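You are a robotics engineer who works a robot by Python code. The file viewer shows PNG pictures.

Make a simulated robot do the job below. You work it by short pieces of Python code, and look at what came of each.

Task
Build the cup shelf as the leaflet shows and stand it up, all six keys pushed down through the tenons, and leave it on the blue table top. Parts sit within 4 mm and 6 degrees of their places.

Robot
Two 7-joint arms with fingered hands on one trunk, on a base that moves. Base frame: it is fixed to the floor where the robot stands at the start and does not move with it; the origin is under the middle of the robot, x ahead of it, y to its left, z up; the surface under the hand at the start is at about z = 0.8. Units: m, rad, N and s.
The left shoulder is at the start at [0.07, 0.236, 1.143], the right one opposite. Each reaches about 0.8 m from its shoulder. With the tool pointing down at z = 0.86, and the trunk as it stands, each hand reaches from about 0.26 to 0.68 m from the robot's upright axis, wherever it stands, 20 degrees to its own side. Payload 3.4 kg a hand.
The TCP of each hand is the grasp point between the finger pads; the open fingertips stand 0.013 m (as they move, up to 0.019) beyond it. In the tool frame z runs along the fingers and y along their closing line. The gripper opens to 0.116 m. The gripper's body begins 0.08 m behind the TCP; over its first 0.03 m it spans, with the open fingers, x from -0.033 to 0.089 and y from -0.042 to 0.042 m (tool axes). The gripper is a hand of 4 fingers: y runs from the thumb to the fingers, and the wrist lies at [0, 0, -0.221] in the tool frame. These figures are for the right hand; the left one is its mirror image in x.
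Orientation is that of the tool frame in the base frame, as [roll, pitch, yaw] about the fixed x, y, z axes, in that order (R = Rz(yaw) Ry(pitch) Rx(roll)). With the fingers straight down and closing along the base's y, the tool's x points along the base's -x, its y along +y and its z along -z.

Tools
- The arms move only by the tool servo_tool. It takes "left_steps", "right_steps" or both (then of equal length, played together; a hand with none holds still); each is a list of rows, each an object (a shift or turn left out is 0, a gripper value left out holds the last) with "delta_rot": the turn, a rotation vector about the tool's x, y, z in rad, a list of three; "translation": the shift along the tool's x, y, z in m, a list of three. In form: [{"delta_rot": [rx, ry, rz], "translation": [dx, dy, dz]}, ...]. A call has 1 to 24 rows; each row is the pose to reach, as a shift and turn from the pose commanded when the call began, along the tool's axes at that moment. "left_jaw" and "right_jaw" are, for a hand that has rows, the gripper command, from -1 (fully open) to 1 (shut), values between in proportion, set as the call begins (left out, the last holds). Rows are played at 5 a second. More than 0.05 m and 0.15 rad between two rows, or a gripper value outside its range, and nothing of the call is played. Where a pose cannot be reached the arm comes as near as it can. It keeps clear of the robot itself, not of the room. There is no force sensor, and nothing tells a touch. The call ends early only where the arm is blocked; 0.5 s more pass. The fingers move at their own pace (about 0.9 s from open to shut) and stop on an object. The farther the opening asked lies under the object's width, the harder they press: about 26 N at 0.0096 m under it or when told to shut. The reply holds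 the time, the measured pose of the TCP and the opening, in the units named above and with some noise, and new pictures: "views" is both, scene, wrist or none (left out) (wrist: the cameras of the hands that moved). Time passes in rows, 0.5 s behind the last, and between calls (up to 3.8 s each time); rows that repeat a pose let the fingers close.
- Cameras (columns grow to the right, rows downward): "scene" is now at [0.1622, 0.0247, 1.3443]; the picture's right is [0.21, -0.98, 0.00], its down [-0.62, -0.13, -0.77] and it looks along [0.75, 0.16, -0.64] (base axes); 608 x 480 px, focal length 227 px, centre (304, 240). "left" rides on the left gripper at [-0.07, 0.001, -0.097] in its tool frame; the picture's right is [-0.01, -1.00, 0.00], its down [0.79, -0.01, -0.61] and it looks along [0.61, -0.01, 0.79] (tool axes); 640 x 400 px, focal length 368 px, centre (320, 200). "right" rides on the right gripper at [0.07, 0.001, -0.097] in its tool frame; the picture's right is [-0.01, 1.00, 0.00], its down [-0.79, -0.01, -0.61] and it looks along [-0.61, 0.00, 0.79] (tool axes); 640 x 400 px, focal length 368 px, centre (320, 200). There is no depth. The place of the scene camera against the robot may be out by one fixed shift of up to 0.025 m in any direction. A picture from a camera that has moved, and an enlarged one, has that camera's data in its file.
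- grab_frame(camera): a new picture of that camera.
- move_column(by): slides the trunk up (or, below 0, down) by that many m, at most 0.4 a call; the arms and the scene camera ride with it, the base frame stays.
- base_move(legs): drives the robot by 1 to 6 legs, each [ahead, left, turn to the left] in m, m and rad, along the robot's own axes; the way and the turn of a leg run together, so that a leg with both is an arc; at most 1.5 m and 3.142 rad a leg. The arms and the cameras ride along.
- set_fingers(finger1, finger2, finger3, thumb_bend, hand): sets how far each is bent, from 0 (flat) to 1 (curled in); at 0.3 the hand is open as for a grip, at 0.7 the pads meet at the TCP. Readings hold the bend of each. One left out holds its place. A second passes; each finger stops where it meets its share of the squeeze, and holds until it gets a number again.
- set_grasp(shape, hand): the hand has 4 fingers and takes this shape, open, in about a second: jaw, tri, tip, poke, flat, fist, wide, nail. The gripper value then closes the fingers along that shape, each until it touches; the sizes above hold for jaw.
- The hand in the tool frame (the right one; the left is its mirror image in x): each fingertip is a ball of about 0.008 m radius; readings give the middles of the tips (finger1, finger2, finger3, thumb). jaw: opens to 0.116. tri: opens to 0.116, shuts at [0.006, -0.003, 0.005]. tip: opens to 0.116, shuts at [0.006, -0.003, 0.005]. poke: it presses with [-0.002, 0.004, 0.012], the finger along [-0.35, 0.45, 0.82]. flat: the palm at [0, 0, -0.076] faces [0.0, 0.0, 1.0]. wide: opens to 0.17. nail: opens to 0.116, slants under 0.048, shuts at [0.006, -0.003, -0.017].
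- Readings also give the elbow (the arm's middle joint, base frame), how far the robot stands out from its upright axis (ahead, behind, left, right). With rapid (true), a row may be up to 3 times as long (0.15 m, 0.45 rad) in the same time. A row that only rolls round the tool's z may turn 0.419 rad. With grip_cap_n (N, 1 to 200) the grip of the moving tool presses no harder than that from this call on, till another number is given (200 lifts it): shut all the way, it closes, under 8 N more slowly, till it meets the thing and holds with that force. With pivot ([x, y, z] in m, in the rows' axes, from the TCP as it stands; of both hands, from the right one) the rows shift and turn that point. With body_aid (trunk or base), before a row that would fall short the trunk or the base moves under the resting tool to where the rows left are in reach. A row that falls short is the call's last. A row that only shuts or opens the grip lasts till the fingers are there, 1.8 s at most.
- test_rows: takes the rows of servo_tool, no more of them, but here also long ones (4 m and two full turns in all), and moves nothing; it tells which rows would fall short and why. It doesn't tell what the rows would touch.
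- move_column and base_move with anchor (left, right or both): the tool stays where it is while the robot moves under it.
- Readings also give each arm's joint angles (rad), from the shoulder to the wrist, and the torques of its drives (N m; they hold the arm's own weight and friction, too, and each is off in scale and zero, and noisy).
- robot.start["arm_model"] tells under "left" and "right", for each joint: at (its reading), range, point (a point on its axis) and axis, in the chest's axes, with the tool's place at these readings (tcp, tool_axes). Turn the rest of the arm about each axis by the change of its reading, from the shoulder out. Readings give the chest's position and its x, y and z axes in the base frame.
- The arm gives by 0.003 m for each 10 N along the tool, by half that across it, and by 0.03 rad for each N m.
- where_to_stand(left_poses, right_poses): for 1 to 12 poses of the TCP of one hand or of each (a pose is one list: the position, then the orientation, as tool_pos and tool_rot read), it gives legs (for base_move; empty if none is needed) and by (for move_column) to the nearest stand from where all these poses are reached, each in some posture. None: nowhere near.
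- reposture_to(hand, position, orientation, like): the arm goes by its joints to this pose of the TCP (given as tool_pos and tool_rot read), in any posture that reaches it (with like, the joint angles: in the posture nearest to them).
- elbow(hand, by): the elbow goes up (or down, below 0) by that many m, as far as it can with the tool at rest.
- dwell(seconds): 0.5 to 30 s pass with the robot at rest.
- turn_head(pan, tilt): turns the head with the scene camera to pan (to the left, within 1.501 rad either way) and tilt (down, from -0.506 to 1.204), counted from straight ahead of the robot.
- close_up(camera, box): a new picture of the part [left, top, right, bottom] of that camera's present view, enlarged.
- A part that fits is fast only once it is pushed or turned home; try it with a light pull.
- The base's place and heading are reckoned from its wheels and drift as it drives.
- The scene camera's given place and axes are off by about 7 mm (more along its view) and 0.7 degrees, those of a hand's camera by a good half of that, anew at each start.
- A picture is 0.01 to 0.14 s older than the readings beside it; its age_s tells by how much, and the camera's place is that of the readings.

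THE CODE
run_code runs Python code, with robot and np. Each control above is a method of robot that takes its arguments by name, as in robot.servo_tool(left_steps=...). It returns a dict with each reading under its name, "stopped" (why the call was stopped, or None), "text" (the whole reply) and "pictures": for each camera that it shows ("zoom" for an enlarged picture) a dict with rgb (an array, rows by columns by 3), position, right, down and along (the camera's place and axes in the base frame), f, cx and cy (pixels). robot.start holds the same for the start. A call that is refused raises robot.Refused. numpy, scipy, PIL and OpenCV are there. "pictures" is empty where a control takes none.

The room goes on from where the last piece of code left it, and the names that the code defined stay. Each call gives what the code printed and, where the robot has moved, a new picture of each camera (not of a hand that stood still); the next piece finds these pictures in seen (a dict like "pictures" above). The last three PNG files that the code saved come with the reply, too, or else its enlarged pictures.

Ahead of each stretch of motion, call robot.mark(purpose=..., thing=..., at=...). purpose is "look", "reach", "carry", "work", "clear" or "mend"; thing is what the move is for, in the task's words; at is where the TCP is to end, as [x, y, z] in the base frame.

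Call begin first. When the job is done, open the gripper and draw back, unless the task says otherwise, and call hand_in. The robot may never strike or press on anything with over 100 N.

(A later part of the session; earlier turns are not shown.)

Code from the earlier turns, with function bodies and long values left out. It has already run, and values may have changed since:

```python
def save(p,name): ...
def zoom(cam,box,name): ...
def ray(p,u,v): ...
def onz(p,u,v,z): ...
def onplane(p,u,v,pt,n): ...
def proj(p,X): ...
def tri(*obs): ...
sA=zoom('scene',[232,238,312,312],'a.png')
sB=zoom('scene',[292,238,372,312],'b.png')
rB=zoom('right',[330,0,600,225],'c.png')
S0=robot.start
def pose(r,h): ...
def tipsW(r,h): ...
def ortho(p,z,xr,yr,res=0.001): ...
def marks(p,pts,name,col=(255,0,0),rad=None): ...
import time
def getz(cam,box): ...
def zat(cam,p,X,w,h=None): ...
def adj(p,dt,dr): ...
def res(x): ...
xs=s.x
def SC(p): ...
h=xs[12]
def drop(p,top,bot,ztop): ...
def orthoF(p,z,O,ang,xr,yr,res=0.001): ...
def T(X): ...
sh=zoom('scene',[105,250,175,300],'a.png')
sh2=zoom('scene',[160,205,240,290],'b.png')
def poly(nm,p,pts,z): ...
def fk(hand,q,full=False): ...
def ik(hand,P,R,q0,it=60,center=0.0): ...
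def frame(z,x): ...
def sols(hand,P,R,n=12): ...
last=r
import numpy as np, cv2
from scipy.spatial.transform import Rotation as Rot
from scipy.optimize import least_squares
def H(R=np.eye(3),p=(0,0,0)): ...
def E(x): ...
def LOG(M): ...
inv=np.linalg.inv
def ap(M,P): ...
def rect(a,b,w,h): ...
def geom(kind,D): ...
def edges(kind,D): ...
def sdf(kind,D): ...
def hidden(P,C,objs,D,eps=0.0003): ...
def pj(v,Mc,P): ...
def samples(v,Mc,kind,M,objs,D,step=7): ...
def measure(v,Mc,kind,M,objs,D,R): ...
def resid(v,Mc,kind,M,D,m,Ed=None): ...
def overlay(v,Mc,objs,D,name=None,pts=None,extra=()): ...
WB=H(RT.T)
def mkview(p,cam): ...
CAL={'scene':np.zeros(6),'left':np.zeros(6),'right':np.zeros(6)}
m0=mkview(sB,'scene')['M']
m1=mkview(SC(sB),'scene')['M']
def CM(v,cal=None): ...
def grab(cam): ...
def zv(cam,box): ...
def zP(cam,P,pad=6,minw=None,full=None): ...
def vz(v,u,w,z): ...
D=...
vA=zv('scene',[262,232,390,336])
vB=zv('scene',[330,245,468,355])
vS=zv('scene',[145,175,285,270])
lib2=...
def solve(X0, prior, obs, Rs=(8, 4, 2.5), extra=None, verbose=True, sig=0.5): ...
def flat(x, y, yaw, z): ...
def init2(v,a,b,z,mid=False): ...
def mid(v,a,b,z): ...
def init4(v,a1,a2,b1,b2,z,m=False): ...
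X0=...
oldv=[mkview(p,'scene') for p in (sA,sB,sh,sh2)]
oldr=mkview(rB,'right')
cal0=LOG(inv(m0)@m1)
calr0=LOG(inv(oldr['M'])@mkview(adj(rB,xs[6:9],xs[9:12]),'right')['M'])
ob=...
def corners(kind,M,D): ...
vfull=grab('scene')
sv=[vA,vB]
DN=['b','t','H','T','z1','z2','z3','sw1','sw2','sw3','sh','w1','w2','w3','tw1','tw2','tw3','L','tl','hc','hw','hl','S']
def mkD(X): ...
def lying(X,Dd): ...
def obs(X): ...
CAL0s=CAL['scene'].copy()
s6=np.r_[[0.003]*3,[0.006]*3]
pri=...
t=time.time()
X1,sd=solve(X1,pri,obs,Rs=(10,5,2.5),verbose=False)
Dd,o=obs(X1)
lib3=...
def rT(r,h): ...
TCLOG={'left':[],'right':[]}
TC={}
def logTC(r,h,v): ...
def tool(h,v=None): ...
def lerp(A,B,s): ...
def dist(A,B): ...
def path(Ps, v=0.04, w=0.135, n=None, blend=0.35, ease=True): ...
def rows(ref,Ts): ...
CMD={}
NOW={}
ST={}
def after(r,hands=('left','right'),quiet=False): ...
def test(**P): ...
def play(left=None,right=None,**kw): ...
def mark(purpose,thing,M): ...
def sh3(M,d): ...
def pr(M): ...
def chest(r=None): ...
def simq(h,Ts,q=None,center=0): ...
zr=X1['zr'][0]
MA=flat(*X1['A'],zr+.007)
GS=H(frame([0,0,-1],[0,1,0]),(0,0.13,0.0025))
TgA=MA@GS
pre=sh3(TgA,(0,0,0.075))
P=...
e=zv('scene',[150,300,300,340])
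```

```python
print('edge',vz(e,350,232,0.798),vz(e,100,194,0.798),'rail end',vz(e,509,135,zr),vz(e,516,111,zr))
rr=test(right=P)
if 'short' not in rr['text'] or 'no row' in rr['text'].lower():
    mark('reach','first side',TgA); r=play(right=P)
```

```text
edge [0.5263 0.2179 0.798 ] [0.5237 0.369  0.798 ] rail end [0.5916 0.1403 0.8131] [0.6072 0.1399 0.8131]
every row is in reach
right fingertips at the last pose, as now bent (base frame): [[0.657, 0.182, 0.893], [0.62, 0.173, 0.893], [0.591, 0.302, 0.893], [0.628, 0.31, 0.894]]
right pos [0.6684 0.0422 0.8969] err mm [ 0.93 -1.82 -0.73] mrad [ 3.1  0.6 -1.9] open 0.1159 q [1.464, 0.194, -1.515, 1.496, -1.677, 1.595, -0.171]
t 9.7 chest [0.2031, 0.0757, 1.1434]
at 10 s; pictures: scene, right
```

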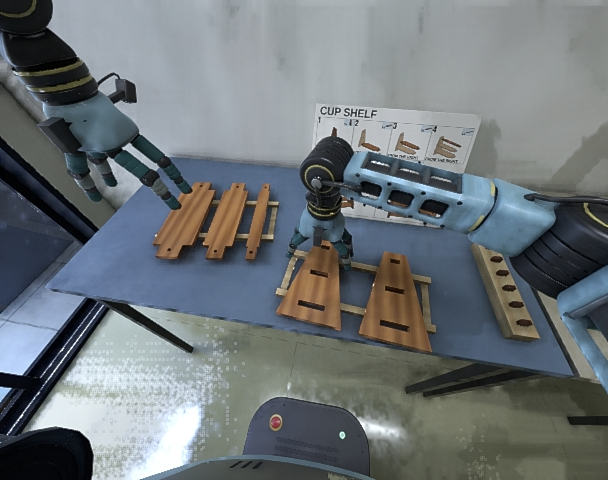

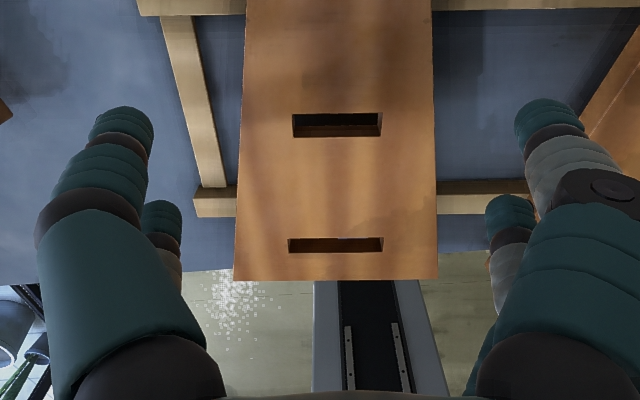

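```python
vr1=grab('right'); vr1z=zv('right',[160,90,500,300])
def obs(X):
    o=lying(X,D);O=E([X['odo'][0],X['odo'][1],0,0,0,X['odo'][2]])
    out=[(v,v['M']@E(X['scene']),o,[]) for v in sv]
    out+=[(v,O@v['M']@E(X['scene']+np.r_[X['d0'],0,0,0]+(cal0-CAL0s)),o,[]) for v in oldv]
    out+=[(oldr,O@oldr['M']@E(X['right']),o[:2],[])]
    out+=[(v,v['M']@E(X['right']),o[:2],[]) for v in (vr1,vr1z)]
    return D,out
X2={k:v for k,v in X1.items() if k!='D'}
pri=dict(scene=(CAL0s,np.r_[[0.002]*3,[0.005]*3]),right=(np.zeros(6),s6),odo=(0,np.array([.01,.01,.02])),d0=(0,0.001))
im=overlay(vr1,CM(vr1),lying(X2,D)[:2],D,'a.png',pts=[(ap(NOW['right'],t),0.008) for t in ST['r']['right_fingertips']])
X2,sd=solve(X2,pri,obs,Rs=(12,6,2.5),verbose=True)
for k in X2: print(k,X2[k],sd[k])
CAL['scene']=X2['scene'].copy();CAL['right']=X2['right'].copy()
overlay(vr1,CM(vr1),lying(X2,D)[:2],D,'b.png',pts=[(ap(NOW['right'],t),0.008) for t in ST['r']['right_fingertips']])
overlay(vr1z,CM(vr1z),lying(X2,D)[:2],D,'c.png');
```

```text
fit [(0, 'side', 348, 0.18), (0, 'side', 163, 0.3), (0, 'shelf3', 2, 0.2), (1, 'side', 65, 0.15), (1, 'side', 403, 0.2), (2, 'shelf1', 197, 0.24), (2, 'shelf2', 91, 0.13), (3, 'shelf1', 144, 0.18), (3, 'shelf2', 149, 0.14), (4, 'shelf1', 125, 0.23), (4, 'shelf2', 178, 0.19), (4, 'shelf3', 154, 0.14), (5, 'shelf1', 121, 0.19), (5, 'shelf2', 151, 0.15), (5, 'shelf3', 139, 0.13), (6, 'side', 23, 0.03), (6, 'shelf1', 21, 0.15), (6, 'shelf2', 176, 0.17), (6, 'shelf3', 150, 0.14), (7, 'shelf1', 3, 0.67), (7, 'shelf2', 138, 0.16), (7, 'shelf3', 140, 0.11), (8, 'side', 347, 0.2), (8, 'side', 20, 0.17), (9, 'side', 208, 0.18), (9, 'side', 14, 0.11), (10, 'side', 405, 0.18), (11, 'side', 259, 0.2), (12, 'side', 351, 0.28), (12, 'side', 81, 0.19), (13, 'side', 33, 0.15), (13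, 'side', 355, 0.3), (14, 'shelf1', 229, 0.43), (14, 'shelf2', 61, 0.24), (15, 'side', 18, 0.3), (15, 'shelf1', 65, 0.21), (15, 'shelf2', 121, 0.21), (15, 'shelf3', 166, 0.2), (16, 'side', 89, 0.26), (16, 'side', 271, 0.14), (17, 'side', 105, 0.27), (17, 'side', 4, 1.57), (18, 'side', 191, 0.25), (18, 'side', 1, 1.17)]
A [ 0.5373  0.0545 -0.0835] [0.0005 0.0005 0.001 ]
B [ 0.5221 -0.1254 -0.0834] [0.0005 0.0005 0.001 ]
S1 [0.7951 0.4671 0.1299] [0.0007 0.0005 0.001 ]
S2 [0.8112 0.3426 0.1301] [0.0006 0.0005 0.001 ]
S3 [0.8234 0.2481 0.1302] [0.0006 0.0005 0.001 ]
zr [0.8131] [0.0017]
scene [-0.0005 -0.0028  0.0116  0.0021 -0.0061  0.0032] [0.0006 0.0012 0.0012 0.0002 0.0007 0.0008]
right [-0.0024  0.0024 -0.0024  0.0024 -0.0021  0.0047] [0.0005 0.001  0.0014 0.0009 0.001  0.0009]
odo [-0.0035  0.002   0.0031] [0.001  0.001  0.0001]
d0 [-0.0001 -0.0005 -0.0005] [0.001  0.0007 0.0007]
at 10 s; pictures: a.png, b.png, c.png
```

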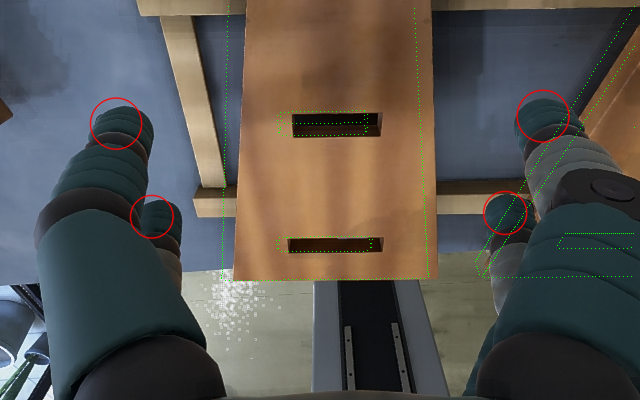

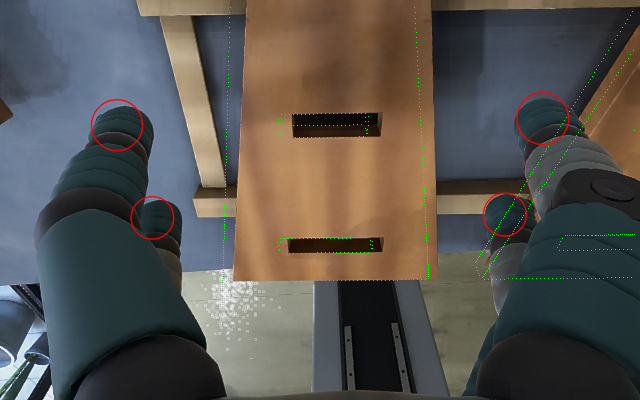

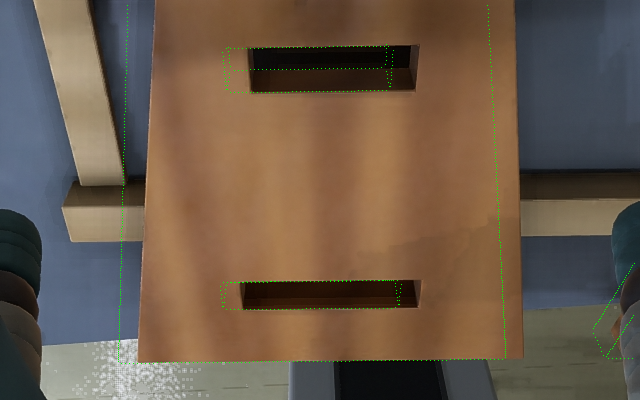

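```python
tipsR=np.array(ST['r']['right_fingertips']); TW1=ap(NOW['right'],tipsR)
print(pj(vr1,CM(vr1),TW1))
tipm=np.array([(545,126),(510,216),(161,220),(122,133)],float)
cA=np.array([[0.072,0,0.007],[-0.072,0,0.007]]);cm=np.array([(438,279),(233,280)],float)
def ex(X):
    Mc=vr1['M']@E(X['right']);u,z=pj(vr1,Mc,TW1)
    u2,_=pj(vr1,Mc,ap(lying(X,D)[0][1],cA))
    return np.r_[((u-tipm)*z[:,None]/368/0.0012).ravel(),(u2-cm).ravel()/wc]
wc=0.02
X2,sd=solve(X2,pri,obs,Rs=(12,),extra=ex,verbose=False); wc=2
X2,sd=solve(X2,pri,obs,Rs=(12,6,2.5),extra=ex,verbose=False)
for k in X2: print(k,X2[k],sd[k])
print(ex(X2))
CAL['scene']=X2['scene'].copy();CAL['right']=X2['right'].copy()
overlay(vr1,CM(vr1),lying(X2,D)[:2],D,'b.png',pts=[(t,0.008) for t in TW1])
overlay(vr1z,CM(vr1z),lying(X2,D)[:2],D,'c.png');
```

```text
(array([[542.8197, 118.6327],
       [504.9316, 214.6726],
       [152.4223, 217.8952],
       [117.0752, 125.2231]]), array([0.1139, 0.1372, 0.1383, 0.1153]))
A [ 0.5376  0.0506 -0.0842] [0.0004 0.0004 0.001 ]
B [ 0.5224 -0.1293 -0.0839] [0.0004 0.0004 0.001 ]
S1 [0.7956 0.463  0.1293] [0.0006 0.0004 0.001 ]
S2 [0.8117 0.3386 0.1295] [0.0006 0.0004 0.001 ]
S3 [0.8239 0.244  0.1296] [0.0005 0.0004 0.001 ]
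zr [0.8128] [0.0008]
scene [ 0.0033 -0.0024  0.0116  0.0021 -0.0057  0.0036] [0.0005 0.0007 0.0006 0.0002 0.0007 0.0007]
right [-0.0052  0.0015 -0.0025  0.0018 -0.0026  0.0052] [0.0004 0.0005 0.0008 0.0007 0.0008 0.0009]
odo [-0.0019  0.0006  0.0031] [0.0009 0.0008 0.0001]
d0 [-0.0014  0.     -0.0012] [0.0008 0.0006 0.0006]
[ 1.7571 -1.2926  0.76    0.1726 -0.2788 -0.0298  1.1049 -1.368   0.29    0.2942 -0.2354  0.83  ]
at 10 s; pictures: b.png, c.png
```

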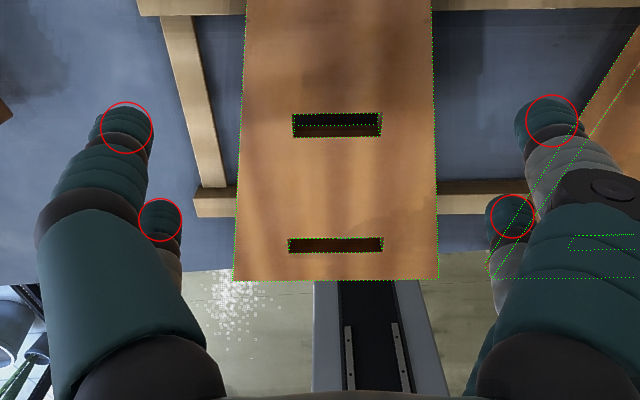

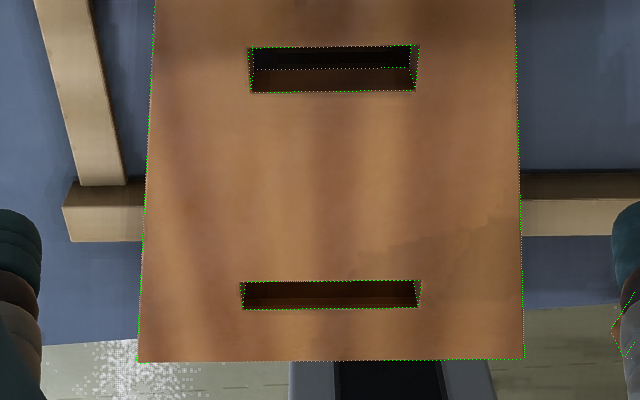

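```python
zr=X2['zr'][0]; MA=flat(*X2['A'],zr+.007); MB=flat(*X2['B'],zr+.007)
TgA=MA@GS@H(p=(0,0.0005,0))
CMD['right']=NOW['right'].copy()
P=path([CMD['right'],sh3(TgA,(0,0,0.03)),TgA],v=[0.025,0.015])
mark('reach','first side',TgA); r=play(right=P)
vr2=grab('right'); save(vr2,'a.png')
r=play(right=[TgA],right_jaw=1); print(r['right_fingertips'],r['right_bend'])
```

```text
right pos [0.6665 0.0402 0.8233] err mm [-0.66  0.99  1.01] mrad [ 0.1  1.6 -4.9] open 0.1159 q [1.353, 0.19, -1.607, 1.456, -1.775, 1.468, -0.19]
t 11.1 chest [0.2031, 0.0758, 1.1434]
right pos [0.6677 0.0387 0.8222] err mm [ 0.61 -0.48 -0.12] mrad [ 1.5  1.5 -4.7] open 0.0867 q [1.351, 0.192, -1.607, 1.454, -1.777, 1.466, -0.19]
t 13.2 chest [0.2032, 0.0759, 1.1434]
[[0.0191, 0.0494, 0.0054], [-0.0187, 0.0568, 0.0059], [-0.0197, -0.0549, 0.006], [0.0189, -0.0468, 0.0049]] [0.42, 0.37, 0.38, 0.43]
at 13 s; pictures: scene, right, a.png
```

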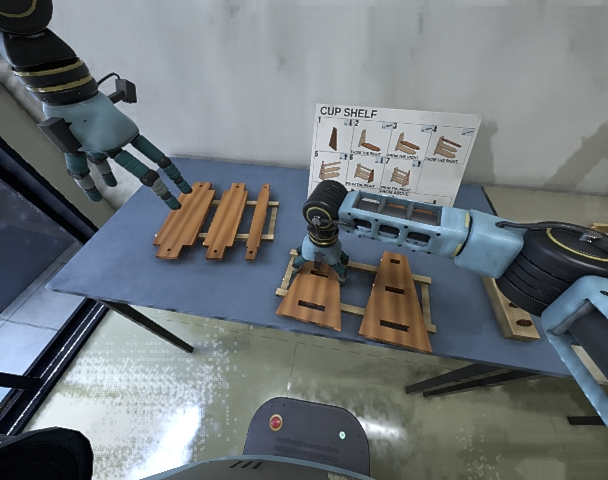

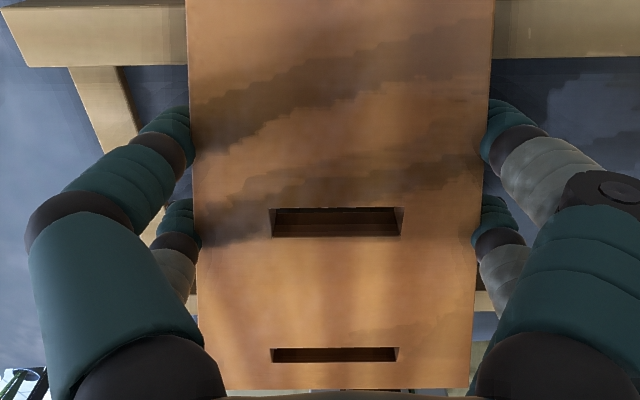

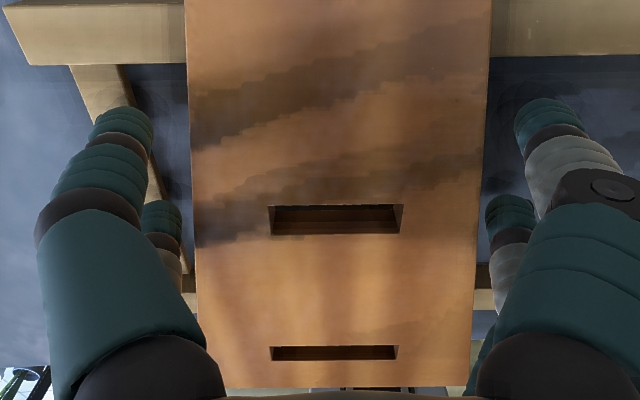

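```python
def obs(X):
    o=lying(X,D);O=E([X['odo'][0],X['odo'][1],0,0,0,X['odo'][2]])
    out=[(v,v['M']@E(X['scene']),o,[]) for v in sv]
    out+=[(oldr,O@oldr['M']@E(X['right']),o[:2],[])]+[(v,O@v['M']@E(X['scene']+np.r_[X['d0'],0,0,0]+(cal0-CAL0s)),o,[]) for v in oldv[:2]]
    out+=[(v,v['M']@E(X['right']),o[:1],[]) for v in (vr1,vr1z,vr2)]
    return D,out
pri['d0']=(0,0.002)
X2,sd=solve(X2,pri,obs,Rs=(8,4,2.5),extra=ex,verbose=False)
for k in X2: print(k,X2[k],sd[k])
CAL['scene']=X2['scene'].copy();CAL['right']=X2['right'].copy();zr=X2['zr'][0]
MA=flat(*X2['A'],zr+.007); MB=flat(*X2['B'],zr+.007)
def fitpose(kind,M0,views,occ=(),Rs=(10,5,2.5),sp=0.004,sr=0.04,verbose=True):
    def ob(X): return D,[(v,CM(v),[(kind,M0@E(X['x']))],list(occ)) for v in views]
    X,sd=solve({'x':np.zeros(6)},{'x':(0,np.r_[np.broadcast_to(sp,3),np.broadcast_to(sr,3)])},ob,Rs=Rs,verbose=verbose)
    if verbose: print(' d',np.round(X['x']*1000,2),'sd',np.round(sd['x']*1000,2))
    return M0@E(X['x'])
v=grab('right'); overlay(vr2,CM(vr2),[('side',MA)],D,'a.png')
MAh=fitpose('side',MA,[v]); overlay(v,CM(v),[('side',MAh)],D,'b.png')
GA=inv(NOW['right'])@MAh; print(GA)
ZT=zr-0.015
def standing(x,y,psi,z):  # side's frame: b up, c (top face when lying) toward the right hand
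    n=np.array([np.sin(psi),-np.cos(psi),0]);b=np.array([0,0,1.]);return H(np.stack([np.cross(b,n),b,n],1),(x,y,z))
PSI=np.radians(15); MA1=standing(0.607,0.172,PSI,ZT)
Th=MA1@inv(GA); print(Th)
k1=sh3(CMD['right'],(0,0,0.035)); 
k2=lerp(k1,Th,0.5); k2[:3,3]=[0.65,0.085,0.975]
k3=sh3(Th,(0,0,0.045)); k4=sh3(Th,(0,0,0.012))
P=path([CMD['right'],k1,k2,k3,k4],v=[0.015,0.035,0.035,0.015],w=0.13)
for M,q in zip(P,simq('right',P)):
    c=corners('side',M@GA,D); i=c[:,2].argmin(); print(c[i],np.round(q,2))
test(right=P[:24])
```

```text
A [ 0.5384  0.0506 -0.0876] [0.0006 0.0005 0.0021]
B [ 0.5225 -0.1292 -0.0872] [0.0007 0.0005 0.0021]
S1 [0.7978 0.462  0.126 ] [0.0011 0.0006 0.0021]
S2 [0.8134 0.3376 0.1262] [0.0009 0.0006 0.0021]
S3 [0.8253 0.243  0.1264] [0.0007 0.0006 0.0021]
zr [0.8141] [0.0008]
scene [ 0.0028 -0.0036  0.0112  0.0023 -0.0036  0.0063] [0.0008 0.0008 0.0006 0.0002 0.0013 0.0016]
right [-0.0045  0.0002 -0.0032 -0.0044 -0.0048  0.0087] [0.0005 0.0005 0.0009 0.0006 0.0014 0.0018]
odo [-0.0026  0.0005  0.0034] [0.0012 0.001  0.0003]
d0 [-0.002  -0.0002 -0.0009] [0.001  0.0008 0.0008]
fit [(0, 'side', 235, 0.2)]
 d [ 0.28  0.03 -0.42 -5.75  0.18 -3.96] sd [0.1  0.1  0.09 0.97 2.26 0.9 ]
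[[-0.0027  1.      0.0042 -0.1299]
 [ 1.      0.0027 -0.0012 -0.0001]
 [-0.0012  0.0042 -1.      0.0018]
 [ 0.      0.      0.      1.    ]]
[[-0.0015  0.9656 -0.26    0.6074]
 [-0.0047  0.26    0.9656  0.1697]
 [ 1.      0.0027  0.0042  0.9289]
 [ 0.      0.      0.      1.    ]]
[0.7653 0.0585 0.8206] [ 1.36  0.18 -1.6   1.44 -1.77  1.48 -0.2   0.    0.53]
[0.7653 0.0585 0.8352] [ 1.38  0.19 -1.58  1.46 -1.75  1.5  -0.2   0.    0.5 ]
[ 0.5325 -0.023   0.8465] [ 1.4   0.21 -1.57  1.5  -1.75  1.5  -0.2   0.    0.5 ]
[ 0.5365 -0.0265  0.8482] [ 1.41  0.26 -1.55  1.6  -1.77  1.45 -0.23  0.    0.55]
[ 0.5426 -0.0291  0.8476] [ 1.41  0.32 -1.53  1.7  -1.81  1.39 -0.26  0.    0.62]
[ 0.5501 -0.0301  0.847 ] [ 1.41  0.38 -1.51  1.79 -1.84  1.32 -0.31  0.    0.69]
[ 0.5588 -0.0292  0.8467] [ 1.4   0.44 -1.49  1.86 -1.87  1.25 -0.37  0.    0.65]
[ 0.5686 -0.0265  0.8468] [ 1.39  0.49 -1.47  1.93 -1.89  1.17 -0.44  0.    0.58]
[ 0.5792 -0.0218  0.8475] [ 1.38  0.54 -1.45  1.98 -1.91  1.09 -0.52  0.    0.53]
[ 0.5903 -0.0148  0.8478] [ 1.35  0.59 -1.43  2.02 -1.92  1.   -0.61  0.    0.49]
[ 0.6013 -0.0053  0.847 ] [ 1.33  0.63 -1.42  2.05 -1.92  0.9  -0.71  0.    0.46]
[0.6122 0.0067 0.8453] [ 1.29  0.66 -1.41  2.06 -1.91  0.8  -0.82  0.    0.45]
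[0.6228 0.0212 0.843 ] [ 1.26  0.68 -1.41  2.06 -1.87  0.69 -0.97  0.    0.45]
[0.6326 0.0379 0.8401] [ 1.23  0.69 -1.41  2.05 -1.8   0.59 -1.14  0.    0.46]
[0.6417 0.0568 0.8368] [ 1.19  0.69 -1.41  2.02 -1.68  0.49 -1.37  0.    0.49]
[0.6498 0.0775 0.8337] [ 1.13  0.67 -1.39  1.98 -1.49  0.44 -1.68  0.    0.54]
[0.6571 0.0994 0.8322] [ 1.03  0.63 -1.32  1.92 -1.29  0.45 -2.03  0.    0.59]
[0.6634 0.1222 0.8325] [ 0.91  0.57 -1.23  1.85 -1.15  0.53 -2.32  0.    0.66]
[0.6685 0.1457 0.8344] [ 0.82  0.49 -1.14  1.77 -1.05  0.63 -2.57  0.    0.44]
[0.6723 0.1698 0.838 ] [ 0.76  0.41 -1.08  1.67 -0.98  0.74 -2.77  0.    0.23]
[0.6743 0.1908 0.8405] [ 0.73  0.33 -1.04  1.58 -0.93  0.84 -2.93  0.    0.07]
[0.5393 0.1466 0.8315] [ 0.69  0.29 -1.    1.53 -0.94  0.9  -2.99  0.    0.01]
[0.5393 0.1466 0.8169] [ 0.61  0.25 -0.93  1.49 -1.03  0.96 -2.99  0.    0.01]
[0.5393 0.1466 0.8111] [ 0.58  0.22 -0.88  1.48 -1.07  1.   -2.99  0.    0.01]
every row is in reach
right fingertips at the last pose, as now bent (base frame): [[0.565, 0.376, 0.961], [0.572, 0.38, 0.923], [0.477, 0.32, 0.923], [0.485, 0.324, 0.961]]
at 13 s; pictures: scene, a.png, b.png
```

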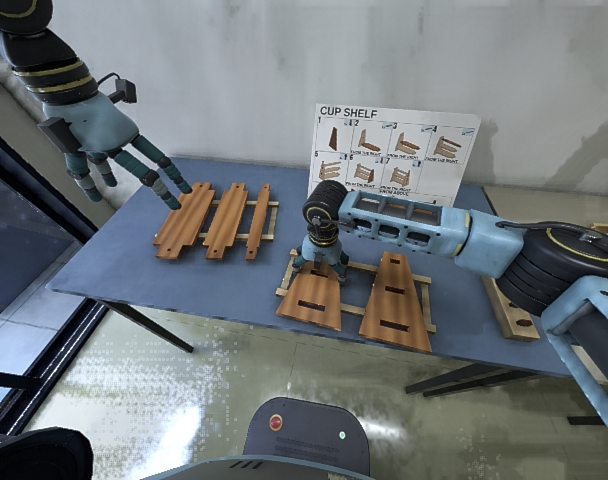

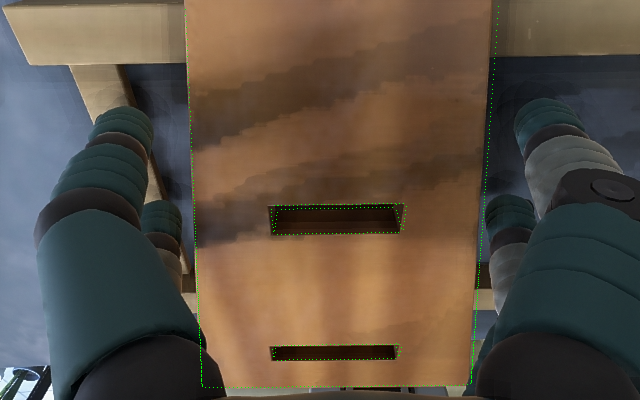

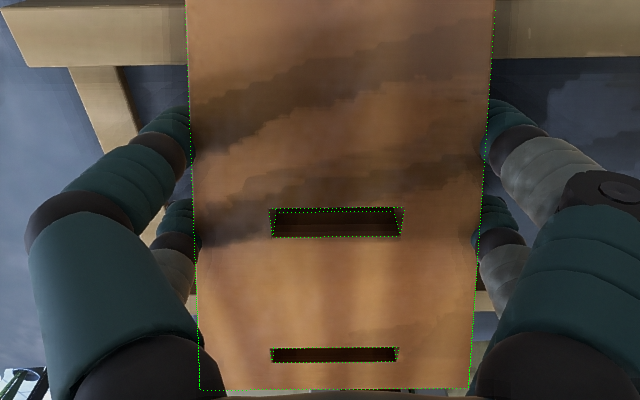

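```python
mark('carry','first side',Th); r=play(right=P)
```

```text
right pos [0.6074 0.1713 0.942 ] err mm [0.01 1.59 1.11] mrad [-1.4  4.8 -2.1] open 0.0863 q [0.609, 0.255, -0.935, 1.494, -1.018, 0.953, -3.009]
t 18.5 chest [0.2029, 0.0757, 1.1439]
at 18 s; pictures: scene, right
```

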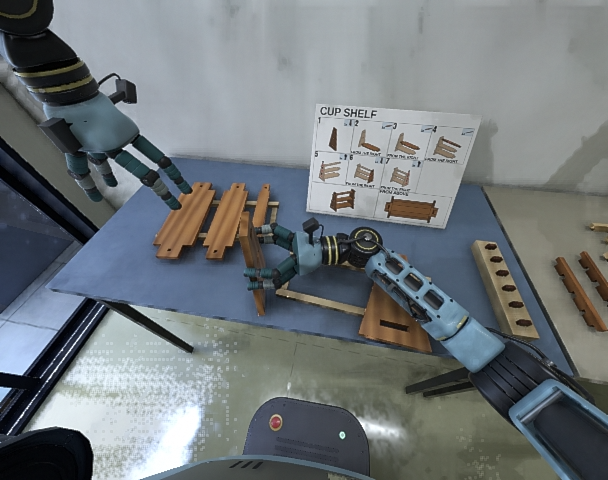

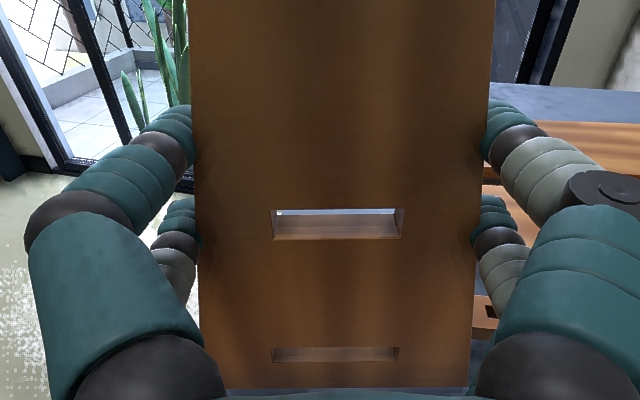

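```python
NOW['right']=tool('right'); print(NOW['right'])
v=grab('right'); vzm=zv('right',[170,180,500,390])
M1=fitpose('side',NOW['right']@GA,[v,vzm]); GA=inv(NOW['right'])@M1; print(M1)
s1=zP('scene',corners('side',M1,D))
overlay(s1,CM(s1),[('side',M1)],D,'a.png'); overlay(vzm,CM(vzm),[('side',M1)],D,'b.png')
M2=fitpose('side',M1,[s1]); print(M2); overlay(s1,CM(s1),[('side',M2)],D,'c.png')
q=np.array(ST['r']['right_joint angles']);L=inv(chest())@Th
for j1 in (0.2,0.4,0.6,0.8,1.0):
    q0=q.copy()
    for k in range(8): q0[0]=j1; q0,e,m=ik('right',L[:3,3],L[:3,:3],q0)
    print(np.round(q0,2),round(e,4),ap(chest(),fk('right',q0,True)[2][3]))
```

```text
[[ 0.0033  0.9661 -0.258   0.6074]
 [-0.0033  0.258   0.9661  0.1713]
 [ 1.     -0.0024  0.004   0.942 ]
 [ 0.      0.      0.      1.    ]]
fit [(0, 'side', 224, 0.36), (1, 'side', 325, 0.42)]
 d [ 0.17 -1.29 -1.47  3.96  1.85  0.01] sd [0.05 0.06 0.05 0.64 1.02 0.51]
[[ 0.966   0.0058  0.2586  0.6062]
 [ 0.2586 -0.0024 -0.966   0.1749]
 [-0.005   1.     -0.0038  0.8109]
 [ 0.      0.      0.      1.    ]]
fit [(0, 'side', 119, 0.69)]
 d [ 1.01  0.51  2.05 -4.27  2.87  1.55] sd [0.34 0.71 0.13 0.87 1.55 1.87]
[[ 0.9652  0.0032  0.2614  0.6077]
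 [ 0.2614  0.0013 -0.9652  0.1731]
 [-0.0035  1.      0.0004  0.8114]
 [ 0.      0.      0.      1.    ]]
[ 0.36 -0.02 -0.55  1.44 -1.45  1.27 -2.94] 0.0 [ 0.4068 -0.2035  0.8977]
[ 0.45  0.1  -0.7   1.44 -1.28  1.14 -2.97] 0.0 [ 0.4254 -0.2316  0.9068]
[ 0.49  0.15 -0.77  1.44 -1.2   1.09 -2.99] 0.0004 [ 0.4342 -0.2428  0.9128]
[ 0.49  0.15 -0.78  1.44 -1.19  1.08 -2.99] 0.0009 [ 0.4349 -0.2436  0.9132]
[ 0.5   0.15 -0.78  1.44 -1.19  1.08 -2.99] 0.0014 [ 0.4354 -0.2443  0.9136]
at 18 s; pictures: a.png, b.png, c.png
```

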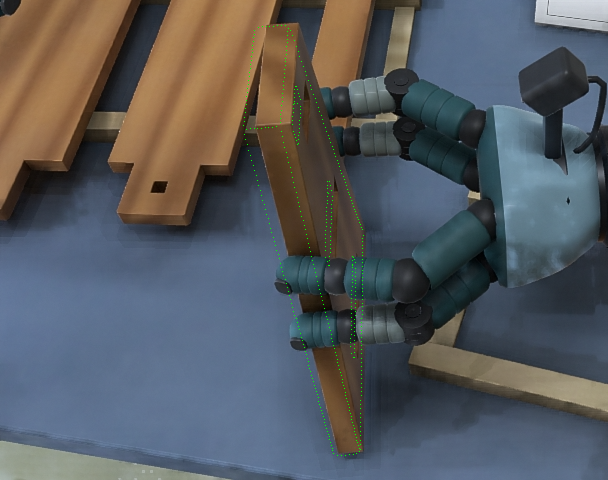

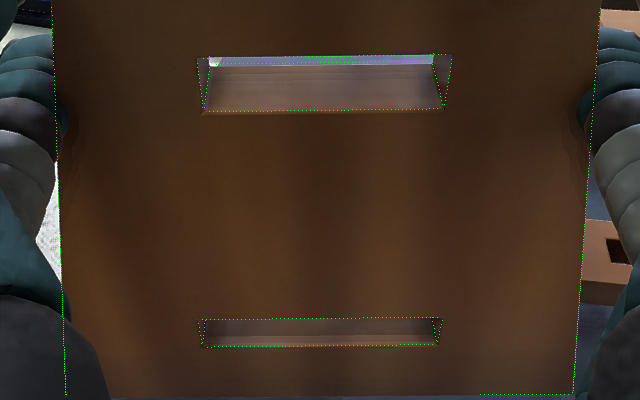

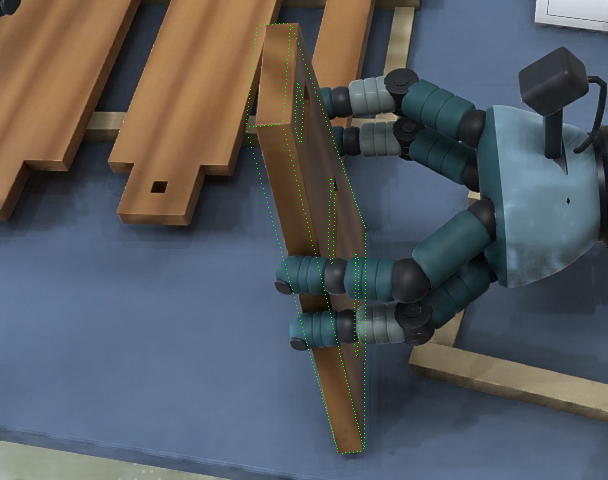

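```python
def pnp(M0,items,sp=0.02,sr=0.1):
    def f(x):
        M=M0@E(x);return np.r_[np.concatenate([(pj(v,CM(v),ap(M,np.array(P,float)))[0]-np.array(u)).ravel() for v,P,u in items]),x[:3]/sp,x[3:]/sr]
    s=least_squares(f,np.zeros(6),x_scale=np.r_[[.001]*3,[.01]*3]);print('pnp',np.round(s.x*1000,1),'rms',np.sqrt(np.mean(s.fun[:-6]**2)).round(2));return M0@E(s.x)
Ps=[[.028,.226,-.007],[.028,.226,.007],[-.028,.226,.007],[-.028,.226,-.007],[-.072,0,-.007],[-.072,0,.007]]
us=[(268,25),(299,23),(291,124),(258,126),(338,455),(363,453)]
M2=pnp(M1,[(s1,Ps,us)])
s1a=zP('scene',ap(M2,[[0,.19,0]]));s1b=zP('scene',ap(M2,[[-0.03,.05,0]]))
M2=fitpose('side',M2,[s1,s1a,s1b],Rs=(5,3,2)); print(M2); print(LOG(inv(M1)@M2)*1000)
overlay(s1a,CM(s1a),[('side',M2)],D,'a.png');overlay(s1b,CM(s1b),[('side',M2)],D,'b.png')
vh1,vh1z=v,vzm; z=zv('right',[250,190,420,260]); save(z,'c.png')
```

```text
pnp [ 0.6 -1.   1.6 13.4  0.6 -5.9] rms 0.94
fit [(0, 'side', 193, 0.35), (1, 'side', 197, 0.31), (2, 'side', 177, 0.3)]
 d [ 0.41  1.05  0.27 -2.55  2.74  5.38] sd [0.15 0.29 0.05 0.28 0.55 0.78]
[[ 0.9651  0.0092  0.2617  0.6076]
 [ 0.2618 -0.0127 -0.965   0.1734]
 [-0.0055  0.9999 -0.0147  0.8109]
 [ 0.      0.      0.      1.    ]]
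[ 1.0401 -0.007   1.835  10.8556  3.3302 -0.5116]
at 18 s; pictures: a.png, b.png, c.png
```

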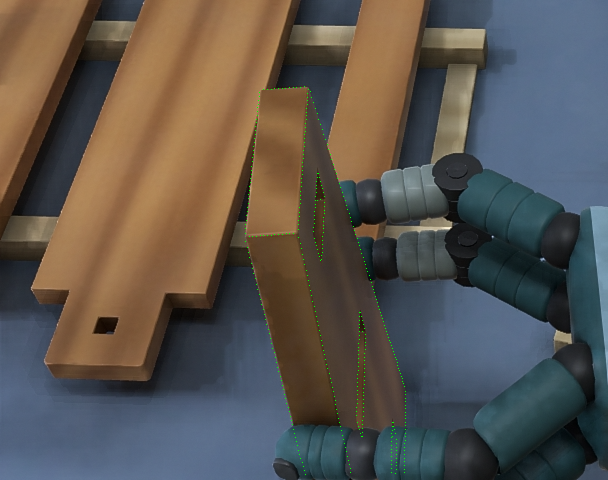

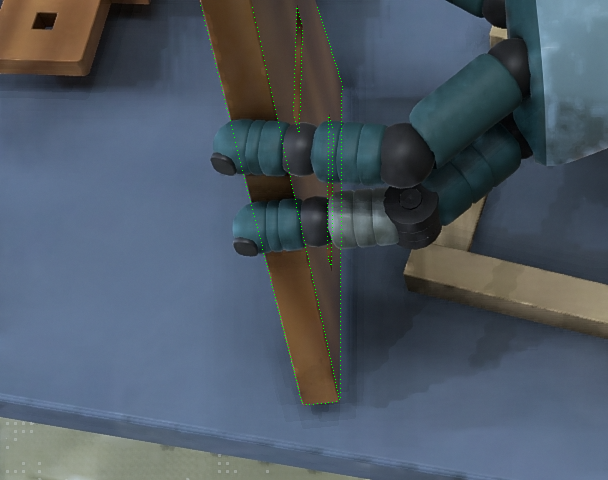

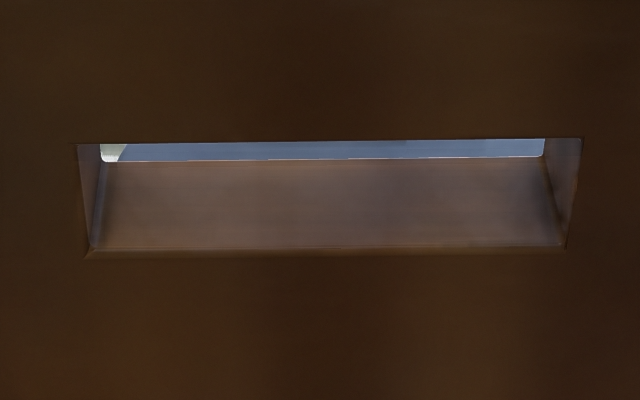

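```python
DT=dict(D)
def shr(d0,e,eh=None):
    eh=e if eh is None else eh
    d=dict(d0)
    for k in('b','t','T','w1','w2','w3','tw1','tw2','tw3','S','L'): d[k]=d0[k]-2*e
    d['H']=d0['H']-e
    for k in('sw1','sw2','sw3','sh'): d[k]=d0[k]+2*eh
    d['hc']=d0['hc']+e
    return d
def obs(X):
    d0=dict(DT);d0.update(z1=X['z'][0],z2=X['z'][1],z3=X['z'][2],H=X['z'][3]);Dd=shr(d0,X['e'][0],X['e'][1])
    o=lying(X,DT);O=E([X['odo'][0],X['odo'][1],0,0,0,X['odo'][2]])
    out=[(v,v['M']@E(X['scene']),o,[]) for v in sv]
    out+=[(oldr,O@oldr['M']@E(X['right']),o[:2],[])]+[(v,O@v['M']@E(X['scene']+np.r_[X['d0'],0,0,0]+(cal0-CAL0s)),o,[]) for v in oldv[:2]]
    out+=[(v,v['M']@E(X['right']),o[:1],[]) for v in (vr1,vr1z)]
    out+=[(vr2,vr2['M']@E(X['right'])@E(X['v2']),o[:1],[])]
    oh=[('side',M2@E(X['h']))]
    out+=[(v,v['M']@E(X['scene']),oh,[]) for v in (s1,s1a,s1b)]
    out+=[(v,v['M']@E(X['right'])@E(X['vh']),oh,[]) for v in (vh1,vh1z)]
    return Dd,out
X3=dict(X2);X3.update(z=np.array([.034,.118,.2002,.226]),e=np.array([0.0001,0.]),h=np.zeros(6),v2=np.zeros(6))
X3['vh']=LOG(inv(CM(vh1))@M2@inv(M1)@CM(vh1))
pri=dict(scene=(CAL0s,np.r_[[0.003]*3,[0.006]*3]),right=(np.zeros(6),s6),odo=(0,np.array([.01,.01,.02])),d0=(0,0.002),z=(X3['z'],0.001),e=(0,0.0003),
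 v2=(0,np.r_[[0.0005]*3,[0.002]*3]),vh=(0,np.r_[[0.0003]*3,[0.001]*3]))
t=time.time();X3,sd=solve(X3,pri,obs,Rs=(6,3,2.5),extra=ex,verbose=True);print(time.time()-t)
for k in X3: print(k,np.round(X3[k]*1000,2),np.round(sd[k]*1000,2))
Dd,o=obs(X3);print(M2@E(X3['h']),ex(X3))
for n,i in zip('abc',(-7,-6,-1)): overlay(o[i][0],o[i][1],o[i][2],Dd,n+'.png')
```

```text
fit [(0, 'side', 349, 0.16), (0, 'side', 162, 0.26), (0, 'shelf3', 2, 0.07), (1, 'side', 65, 0.15), (1, 'side', 405, 0.15), (2, 'shelf1', 196, 0.11), (2, 'shelf2', 92, 0.16), (3, 'shelf1', 145, 0.09), (3, 'shelf2', 148, 0.14), (4, 'shelf1', 126, 0.09), (4, 'shelf2', 177, 0.15), (4, 'shelf3', 155, 0.2), (5, 'shelf1', 120, 0.07), (5, 'shelf2', 151, 0.14), (5, 'shelf3', 140, 0.19), (6, 'side', 23, 0.04), (6, 'shelf1', 21, 0.05), (6, 'shelf2', 178, 0.15), (6, 'shelf3', 151, 0.18), (7, 'shelf1', 4, 0.41), (7, 'shelf2', 138, 0.15), (7, 'shelf3', 140, 0.17), (8, 'side', 347, 0.16), (8, 'side', 21, 0.16), (9, 'side', 208, 0.15), (9, 'side', 15, 0.16), (10, 'side', 404, 0.16), (11, 'side', 253, 0.19), (12, 'side', 91, 0.17), (12, 'side', 271, 0.18), (13, 'side', 351, 0.22), (13, 'side', 81, 0.17), (14, 'side', 33, 0.12), (14, 'side', 353, 0.29), (15, 'side', 220, 0.19), (16, 'side', 381, 0.25), (17, 'side', 263, 0.19), (18, 'side', 195, 0.34), (19, 'side', 197, 0.41), (20, 'side', 179, 0.37), (21, 'side', 227, 0.4), (22, 'side', 344, 0.47)]
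28.194198846817017
A [538.2   50.55 -87.25] [0.45 0.37 0.97]
B [ 522.57 -128.76  -87.44] [0.49 0.38 0.97]
S1 [796.55 460.43 127.87] [0.58 0.42 1.03]
S2 [812.41 336.61 127.56] [0.51 0.42 1.01]
S3 [824.49 242.44 127.13] [0.47 0.42 1.  ]
zr [815.42] [0.49]
scene [ 1.81 -2.64 11.58  4.33 -1.98  4.72] [0.5  0.59 0.28 0.25 0.64 0.78]
right [-4.23  2.47 -4.56  0.93 -6.03  6.71] [0.36 0.23 0.63 0.63 0.66 0.89]
odo [-1.84  1.07  3.02] [0.91 0.83 0.27]
d0 [-2.05  0.1  -0.89] [0.84 0.55 0.57]
z [ 33.84 117.87 199.93 225.9 ] [0.03 0.04 0.07 0.08]
e [ 0.17 -0.03] [0.01 0.01]
h [-0.19  0.61  0.48 -2.71 -0.87  2.92] [0.36 0.53 0.44 0.37 1.03 0.76]
v2 [ 0.66 -0.93  0.04  0.15  1.96 -1.01] [0.19 0.17 0.15 0.94 1.3  1.09]
vh [ 0.42  0.11 -0.78  0.79  0.29 -1.01] [0.27 0.29 0.19 0.7  0.95 0.75]
[[ 0.9653  0.0056  0.2609  0.6076]
 [ 0.261  -0.0109 -0.9653  0.1728]
 [-0.0026  0.9999 -0.012   0.8115]
 [ 0.      0.      0.      1.    ]] [ 0.331  -1.9479 -0.4293 -0.8652  0.1361 -0.9378  1.6052 -1.8148  0.3769  0.3743 -0.2925  0.7817]
at 18 s; pictures: a.png, b.png, c.png
```

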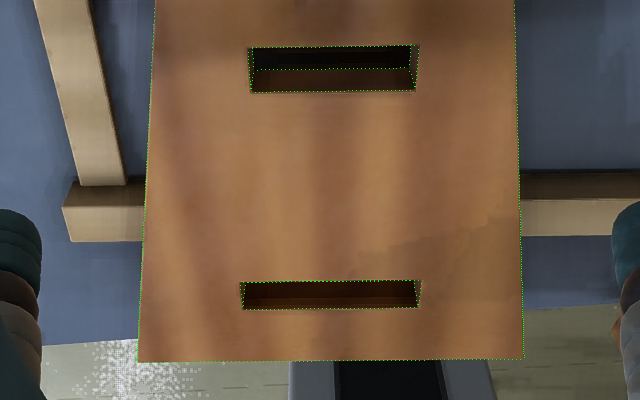

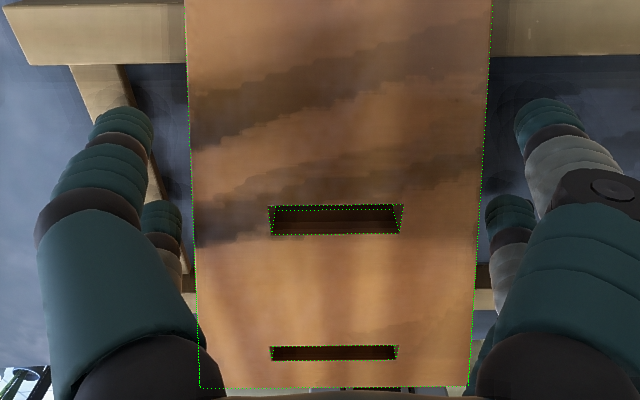

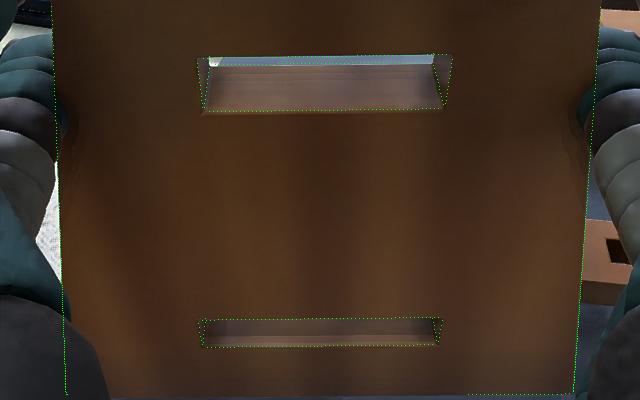

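```python
CAL['scene']=X3['scene'].copy();CAL['right']=X3['right'].copy();zr=X3['zr'][0];ZT=0.8002
DT.update(z1=.034,z2=.118,z3=.200); D=shr(DT,0.00017,0.0)
LY=lying(X3,DT); MB=LY[1][1]; MS={i:LY[1+i][1] for i in(1,2,3)}
Mnow=M2@E(X3['h']); GA=inv(NOW['right'])@Mnow
MA1=standing(0.6075,0.1728,PSI,ZT); Th=MA1@inv(GA)
CMD['right']=NOW['right'].copy()
P=path([CMD['right'],sh3(Th,(0,0,0.003)),sh3(Th,(0,0,-0.002))],v=[0.005,0.0025],ease=False)
print(len(P),simq('right',P)[-1]); test(right=P)
mark('carry','first side',Th); r=play(right=P); print(r['right_joint torques'],r['right_fingertips'])
```

```text
4 [ 0.5316  0.1801 -0.8376  1.4505 -1.1484  1.0312 -2.992   0.001   0.01  ]
every row is in reach
right fingertips at the last pose, as now bent (base frame): [[0.564, 0.377, 0.948], [0.571, 0.38, 0.91], [0.477, 0.322, 0.909], [0.483, 0.325, 0.947]]
right pos [0.6059 0.171  0.9308] err mm [-0.63 -1.72  2.04] mrad [ 5.6 -1.8  3.2] open 0.0862 q [0.564, 0.222, -0.892, 1.473, -1.082, 0.99, -3.016]
t 19.6 chest [0.2026, 0.0754, 1.1434]
[8.35, -1.87, 2.78, 3.84, -0.03, 0.11, -0.07] [[0.0191, 0.0494, 0.0054], [-0.0195, 0.0558, 0.0056], [-0.0189, -0.0548, 0.0055], [0.0189, -0.0468, 0.0049]]
at 20 s; pictures: scene, right
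```

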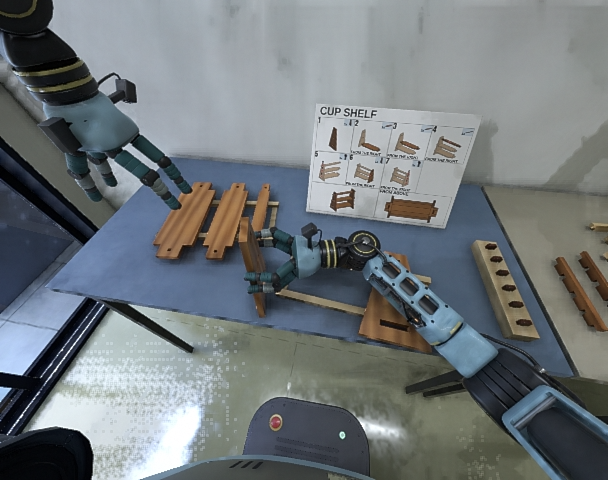

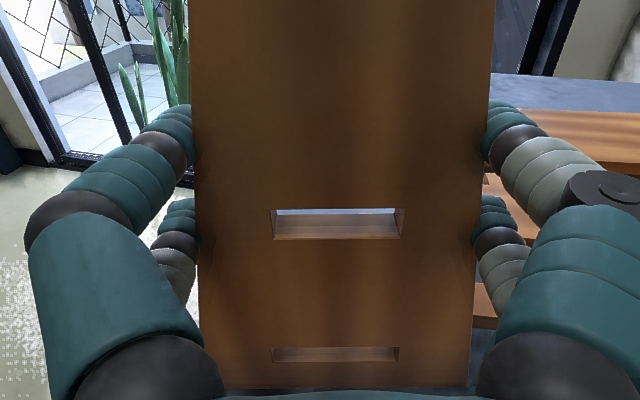

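```python
NOW['right']=tool('right');print(NOW['right'][:3,3])
MAs=NOW['right']@GA
sa=[zP('scene',corners('side',MAs,D)),zP('scene',ap(MAs,[[0,.19,0]])),zP('scene',ap(MAs,[[-0.03,.05,0]]))]
MAs=fitpose('side',MAs,sa,Rs=(6,3,2),sp=0.002,sr=0.02);print(MAs)
# shelf frame: b toward the far end; the near tenon (b<0) goes in; the left camera looks along tool +x
def GL(b,dz=0.002): return H(frame([0,0,-1],[0,-1,0]),(0,b,dz))
Tg1=MS[1]@GL(-0.04); print(Tg1)
for i in(1,2,3): print(ap(MS[i],[[-.03,-.155,0],[0,-.155,0],[0,-0.06,0]]))
ql=np.array(ST['r']['left_joint angles']);C=chest()
tgt=sh3(Tg1,(-0.02,0,0.16)); L=inv(C)@tgt
for q0 in([1.46,1.1,-1.74,1.23,-1.53,1.3,-1.31],[1.7,1.0,-1.7,1.23,-1.4,1.5,-1.31],[-0.2,2.0,0.4,1.3,-1.1,1.5,-1.3]):
    q1,e,m=ik('left',L[:3,3],L[:3,:3],q0); print(np.round(q1,2),e,m)
    print(np.round([ap(C,fk('left',ql+(q1-ql)*s)[0]) for s in np.linspace(0,1,9)],2).T)
```

```text
[0.6059 0.171  0.9308]
fit [(0, 'side', 195, 0.37), (1, 'side', 196, 0.35), (2, 'side', 172, 0.27)]
 d [-0.14 -0.53 -1.39 -2.03  0.19  1.35] sd [0.14 0.28 0.05 0.29 0.57 0.73]
[[ 0.965  -0.0036  0.2621  0.6066]
 [ 0.2621 -0.004  -0.965   0.1731]
 [ 0.0046  1.     -0.0029  0.7997]
 [ 0.      0.      0.      1.    ]]
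[[-0.9918 -0.1275  0.      0.7569]
 [-0.1275  0.9918  0.      0.4553]
 [ 0.      0.     -1.      0.8234]
 [ 0.      0.      0.      1.    ]]
[[0.639  0.4704 0.8214]
 [0.6428 0.4407 0.8214]
 [0.737  0.4528 0.8214]]
[[0.6549 0.3467 0.8214]
 [0.6587 0.3169 0.8214]
 [0.7529 0.329  0.8214]]
[[0.6669 0.2525 0.8214]
 [0.6707 0.2228 0.8214]
 [0.765  0.2348 0.8214]]
[ 1.75  1.05 -1.65  1.22 -1.51  1.68 -1.29] 3.8316518672349877e-07 0.3287451755759574
[[0.61 0.72 0.77 0.79 0.81 0.83 0.82 0.78 0.74]
 [0.33 0.45 0.55 0.59 0.55 0.46 0.37 0.37 0.46]
 [1.09 1.13 1.2  1.25 1.26 1.21 1.11 1.01 0.98]]
[ 1.8   1.05 -1.72  1.22 -1.48  1.66 -1.29] 6.520669372232182e-07 0.3510304018026238
[[0.61 0.72 0.77 0.79 0.81 0.83 0.82 0.78 0.74]
 [0.33 0.45 0.56 0.59 0.55 0.46 0.37 0.36 0.46]
 [1.09 1.13 1.2  1.24 1.25 1.2  1.11 1.01 0.98]]
[-0.82  2.32  0.49  1.22 -0.94  1.34 -1.41] 7.541339536150763e-08 0.24816369534308924
[[0.61 0.73 0.82 0.88 0.9  0.89 0.86 0.81 0.74]
 [0.33 0.38 0.41 0.4  0.36 0.31 0.31 0.36 0.46]
 [1.09 1.11 1.16 1.22 1.24 1.2  1.12 1.03 0.98]]
at 20 s; pictures: 100_zoom.png, 102_zoom.png, 104_zoom.png
```

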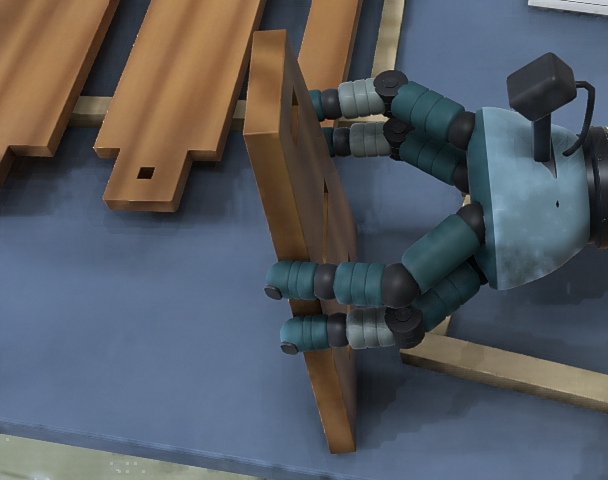

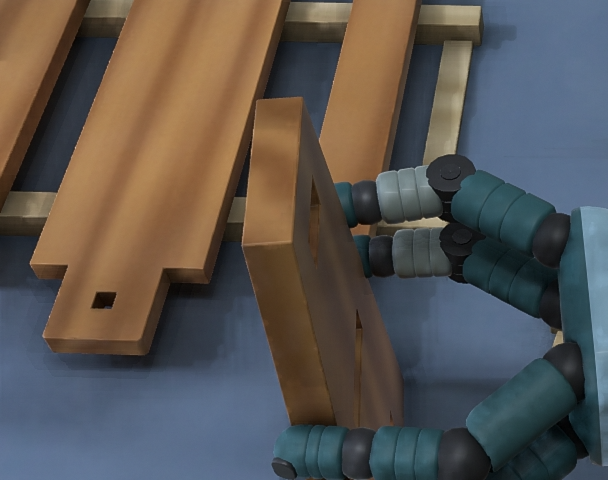

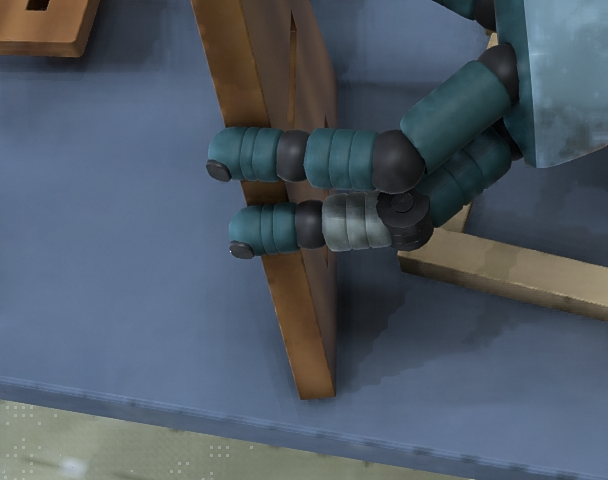

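```python
for u in [(400,290),(400,306),(557,293),(440,148),(440,163),(240,286),(235,302)]:
    print(u,ap(inv(MS[2]),vz(vS,*u,zr)))
tgt=sh3(Tg1,(-0.005,0,0.125)); L=inv(C)@tgt
q1,e,m=ik('left',L[:3,3],L[:3,:3],[1.7,1.0,-1.7,1.23,-1.4,1.5,-1.31]); print(q1,e)
print(np.round([ap(C,fk('left',ql+(q1-ql)*s)[0]) for s in np.linspace(0,1,9)],2).T)
mark('reach','bottom shelf',Tg1)
p_,o_=pr(tgt)
r=robot.reposture_to(hand='left',position=p_,orientation=o_,like=[float(a) for a in q1]); CMD['left']=tgt.copy(); after(r)
```

```text
(400, 290) [ 0.0395 -0.0629 -0.006 ]
(400, 306) [ 0.0425 -0.0765 -0.006 ]
(557, 293) [ 0.1439 -0.062  -0.006 ]
(440, 148) [ 0.0388  0.0764 -0.006 ]
(440, 163) [ 0.042   0.0601 -0.006 ]
(240, 286) [-0.0679 -0.063  -0.006 ]
(235, 302) [-0.0667 -0.0768 -0.006 ]
[ 1.7296  0.9956 -1.7411  1.1389 -1.4771  1.5744 -1.3221] 5.006883243270757e-07
[[0.61 0.72 0.77 0.79 0.82 0.84 0.84 0.8  0.75]
 [0.33 0.45 0.57 0.61 0.57 0.48 0.38 0.37 0.46]
 [1.09 1.12 1.18 1.22 1.22 1.17 1.07 0.97 0.95]]
left pos [0.7522 0.4559 0.9477] err mm [ 0.32  0.61 -0.69] mrad [ 2.1  0.7 -4.9] open 0.1159 q [1.677, 1.012, -1.648, 1.169, -1.527, 1.604, -1.307]
right pos [0.606  0.1714 0.9308] err mm [-0.57 -1.33  1.97] mrad [ 5.4 -1.   2.7] open 0.0863 q [0.552, 0.213, -0.878, 1.471, -1.1, 1.0, -3.012]
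t 25.0 chest [0.2024, 0.0751, 1.1453]
at 25 s; pictures: scene, right, left
```

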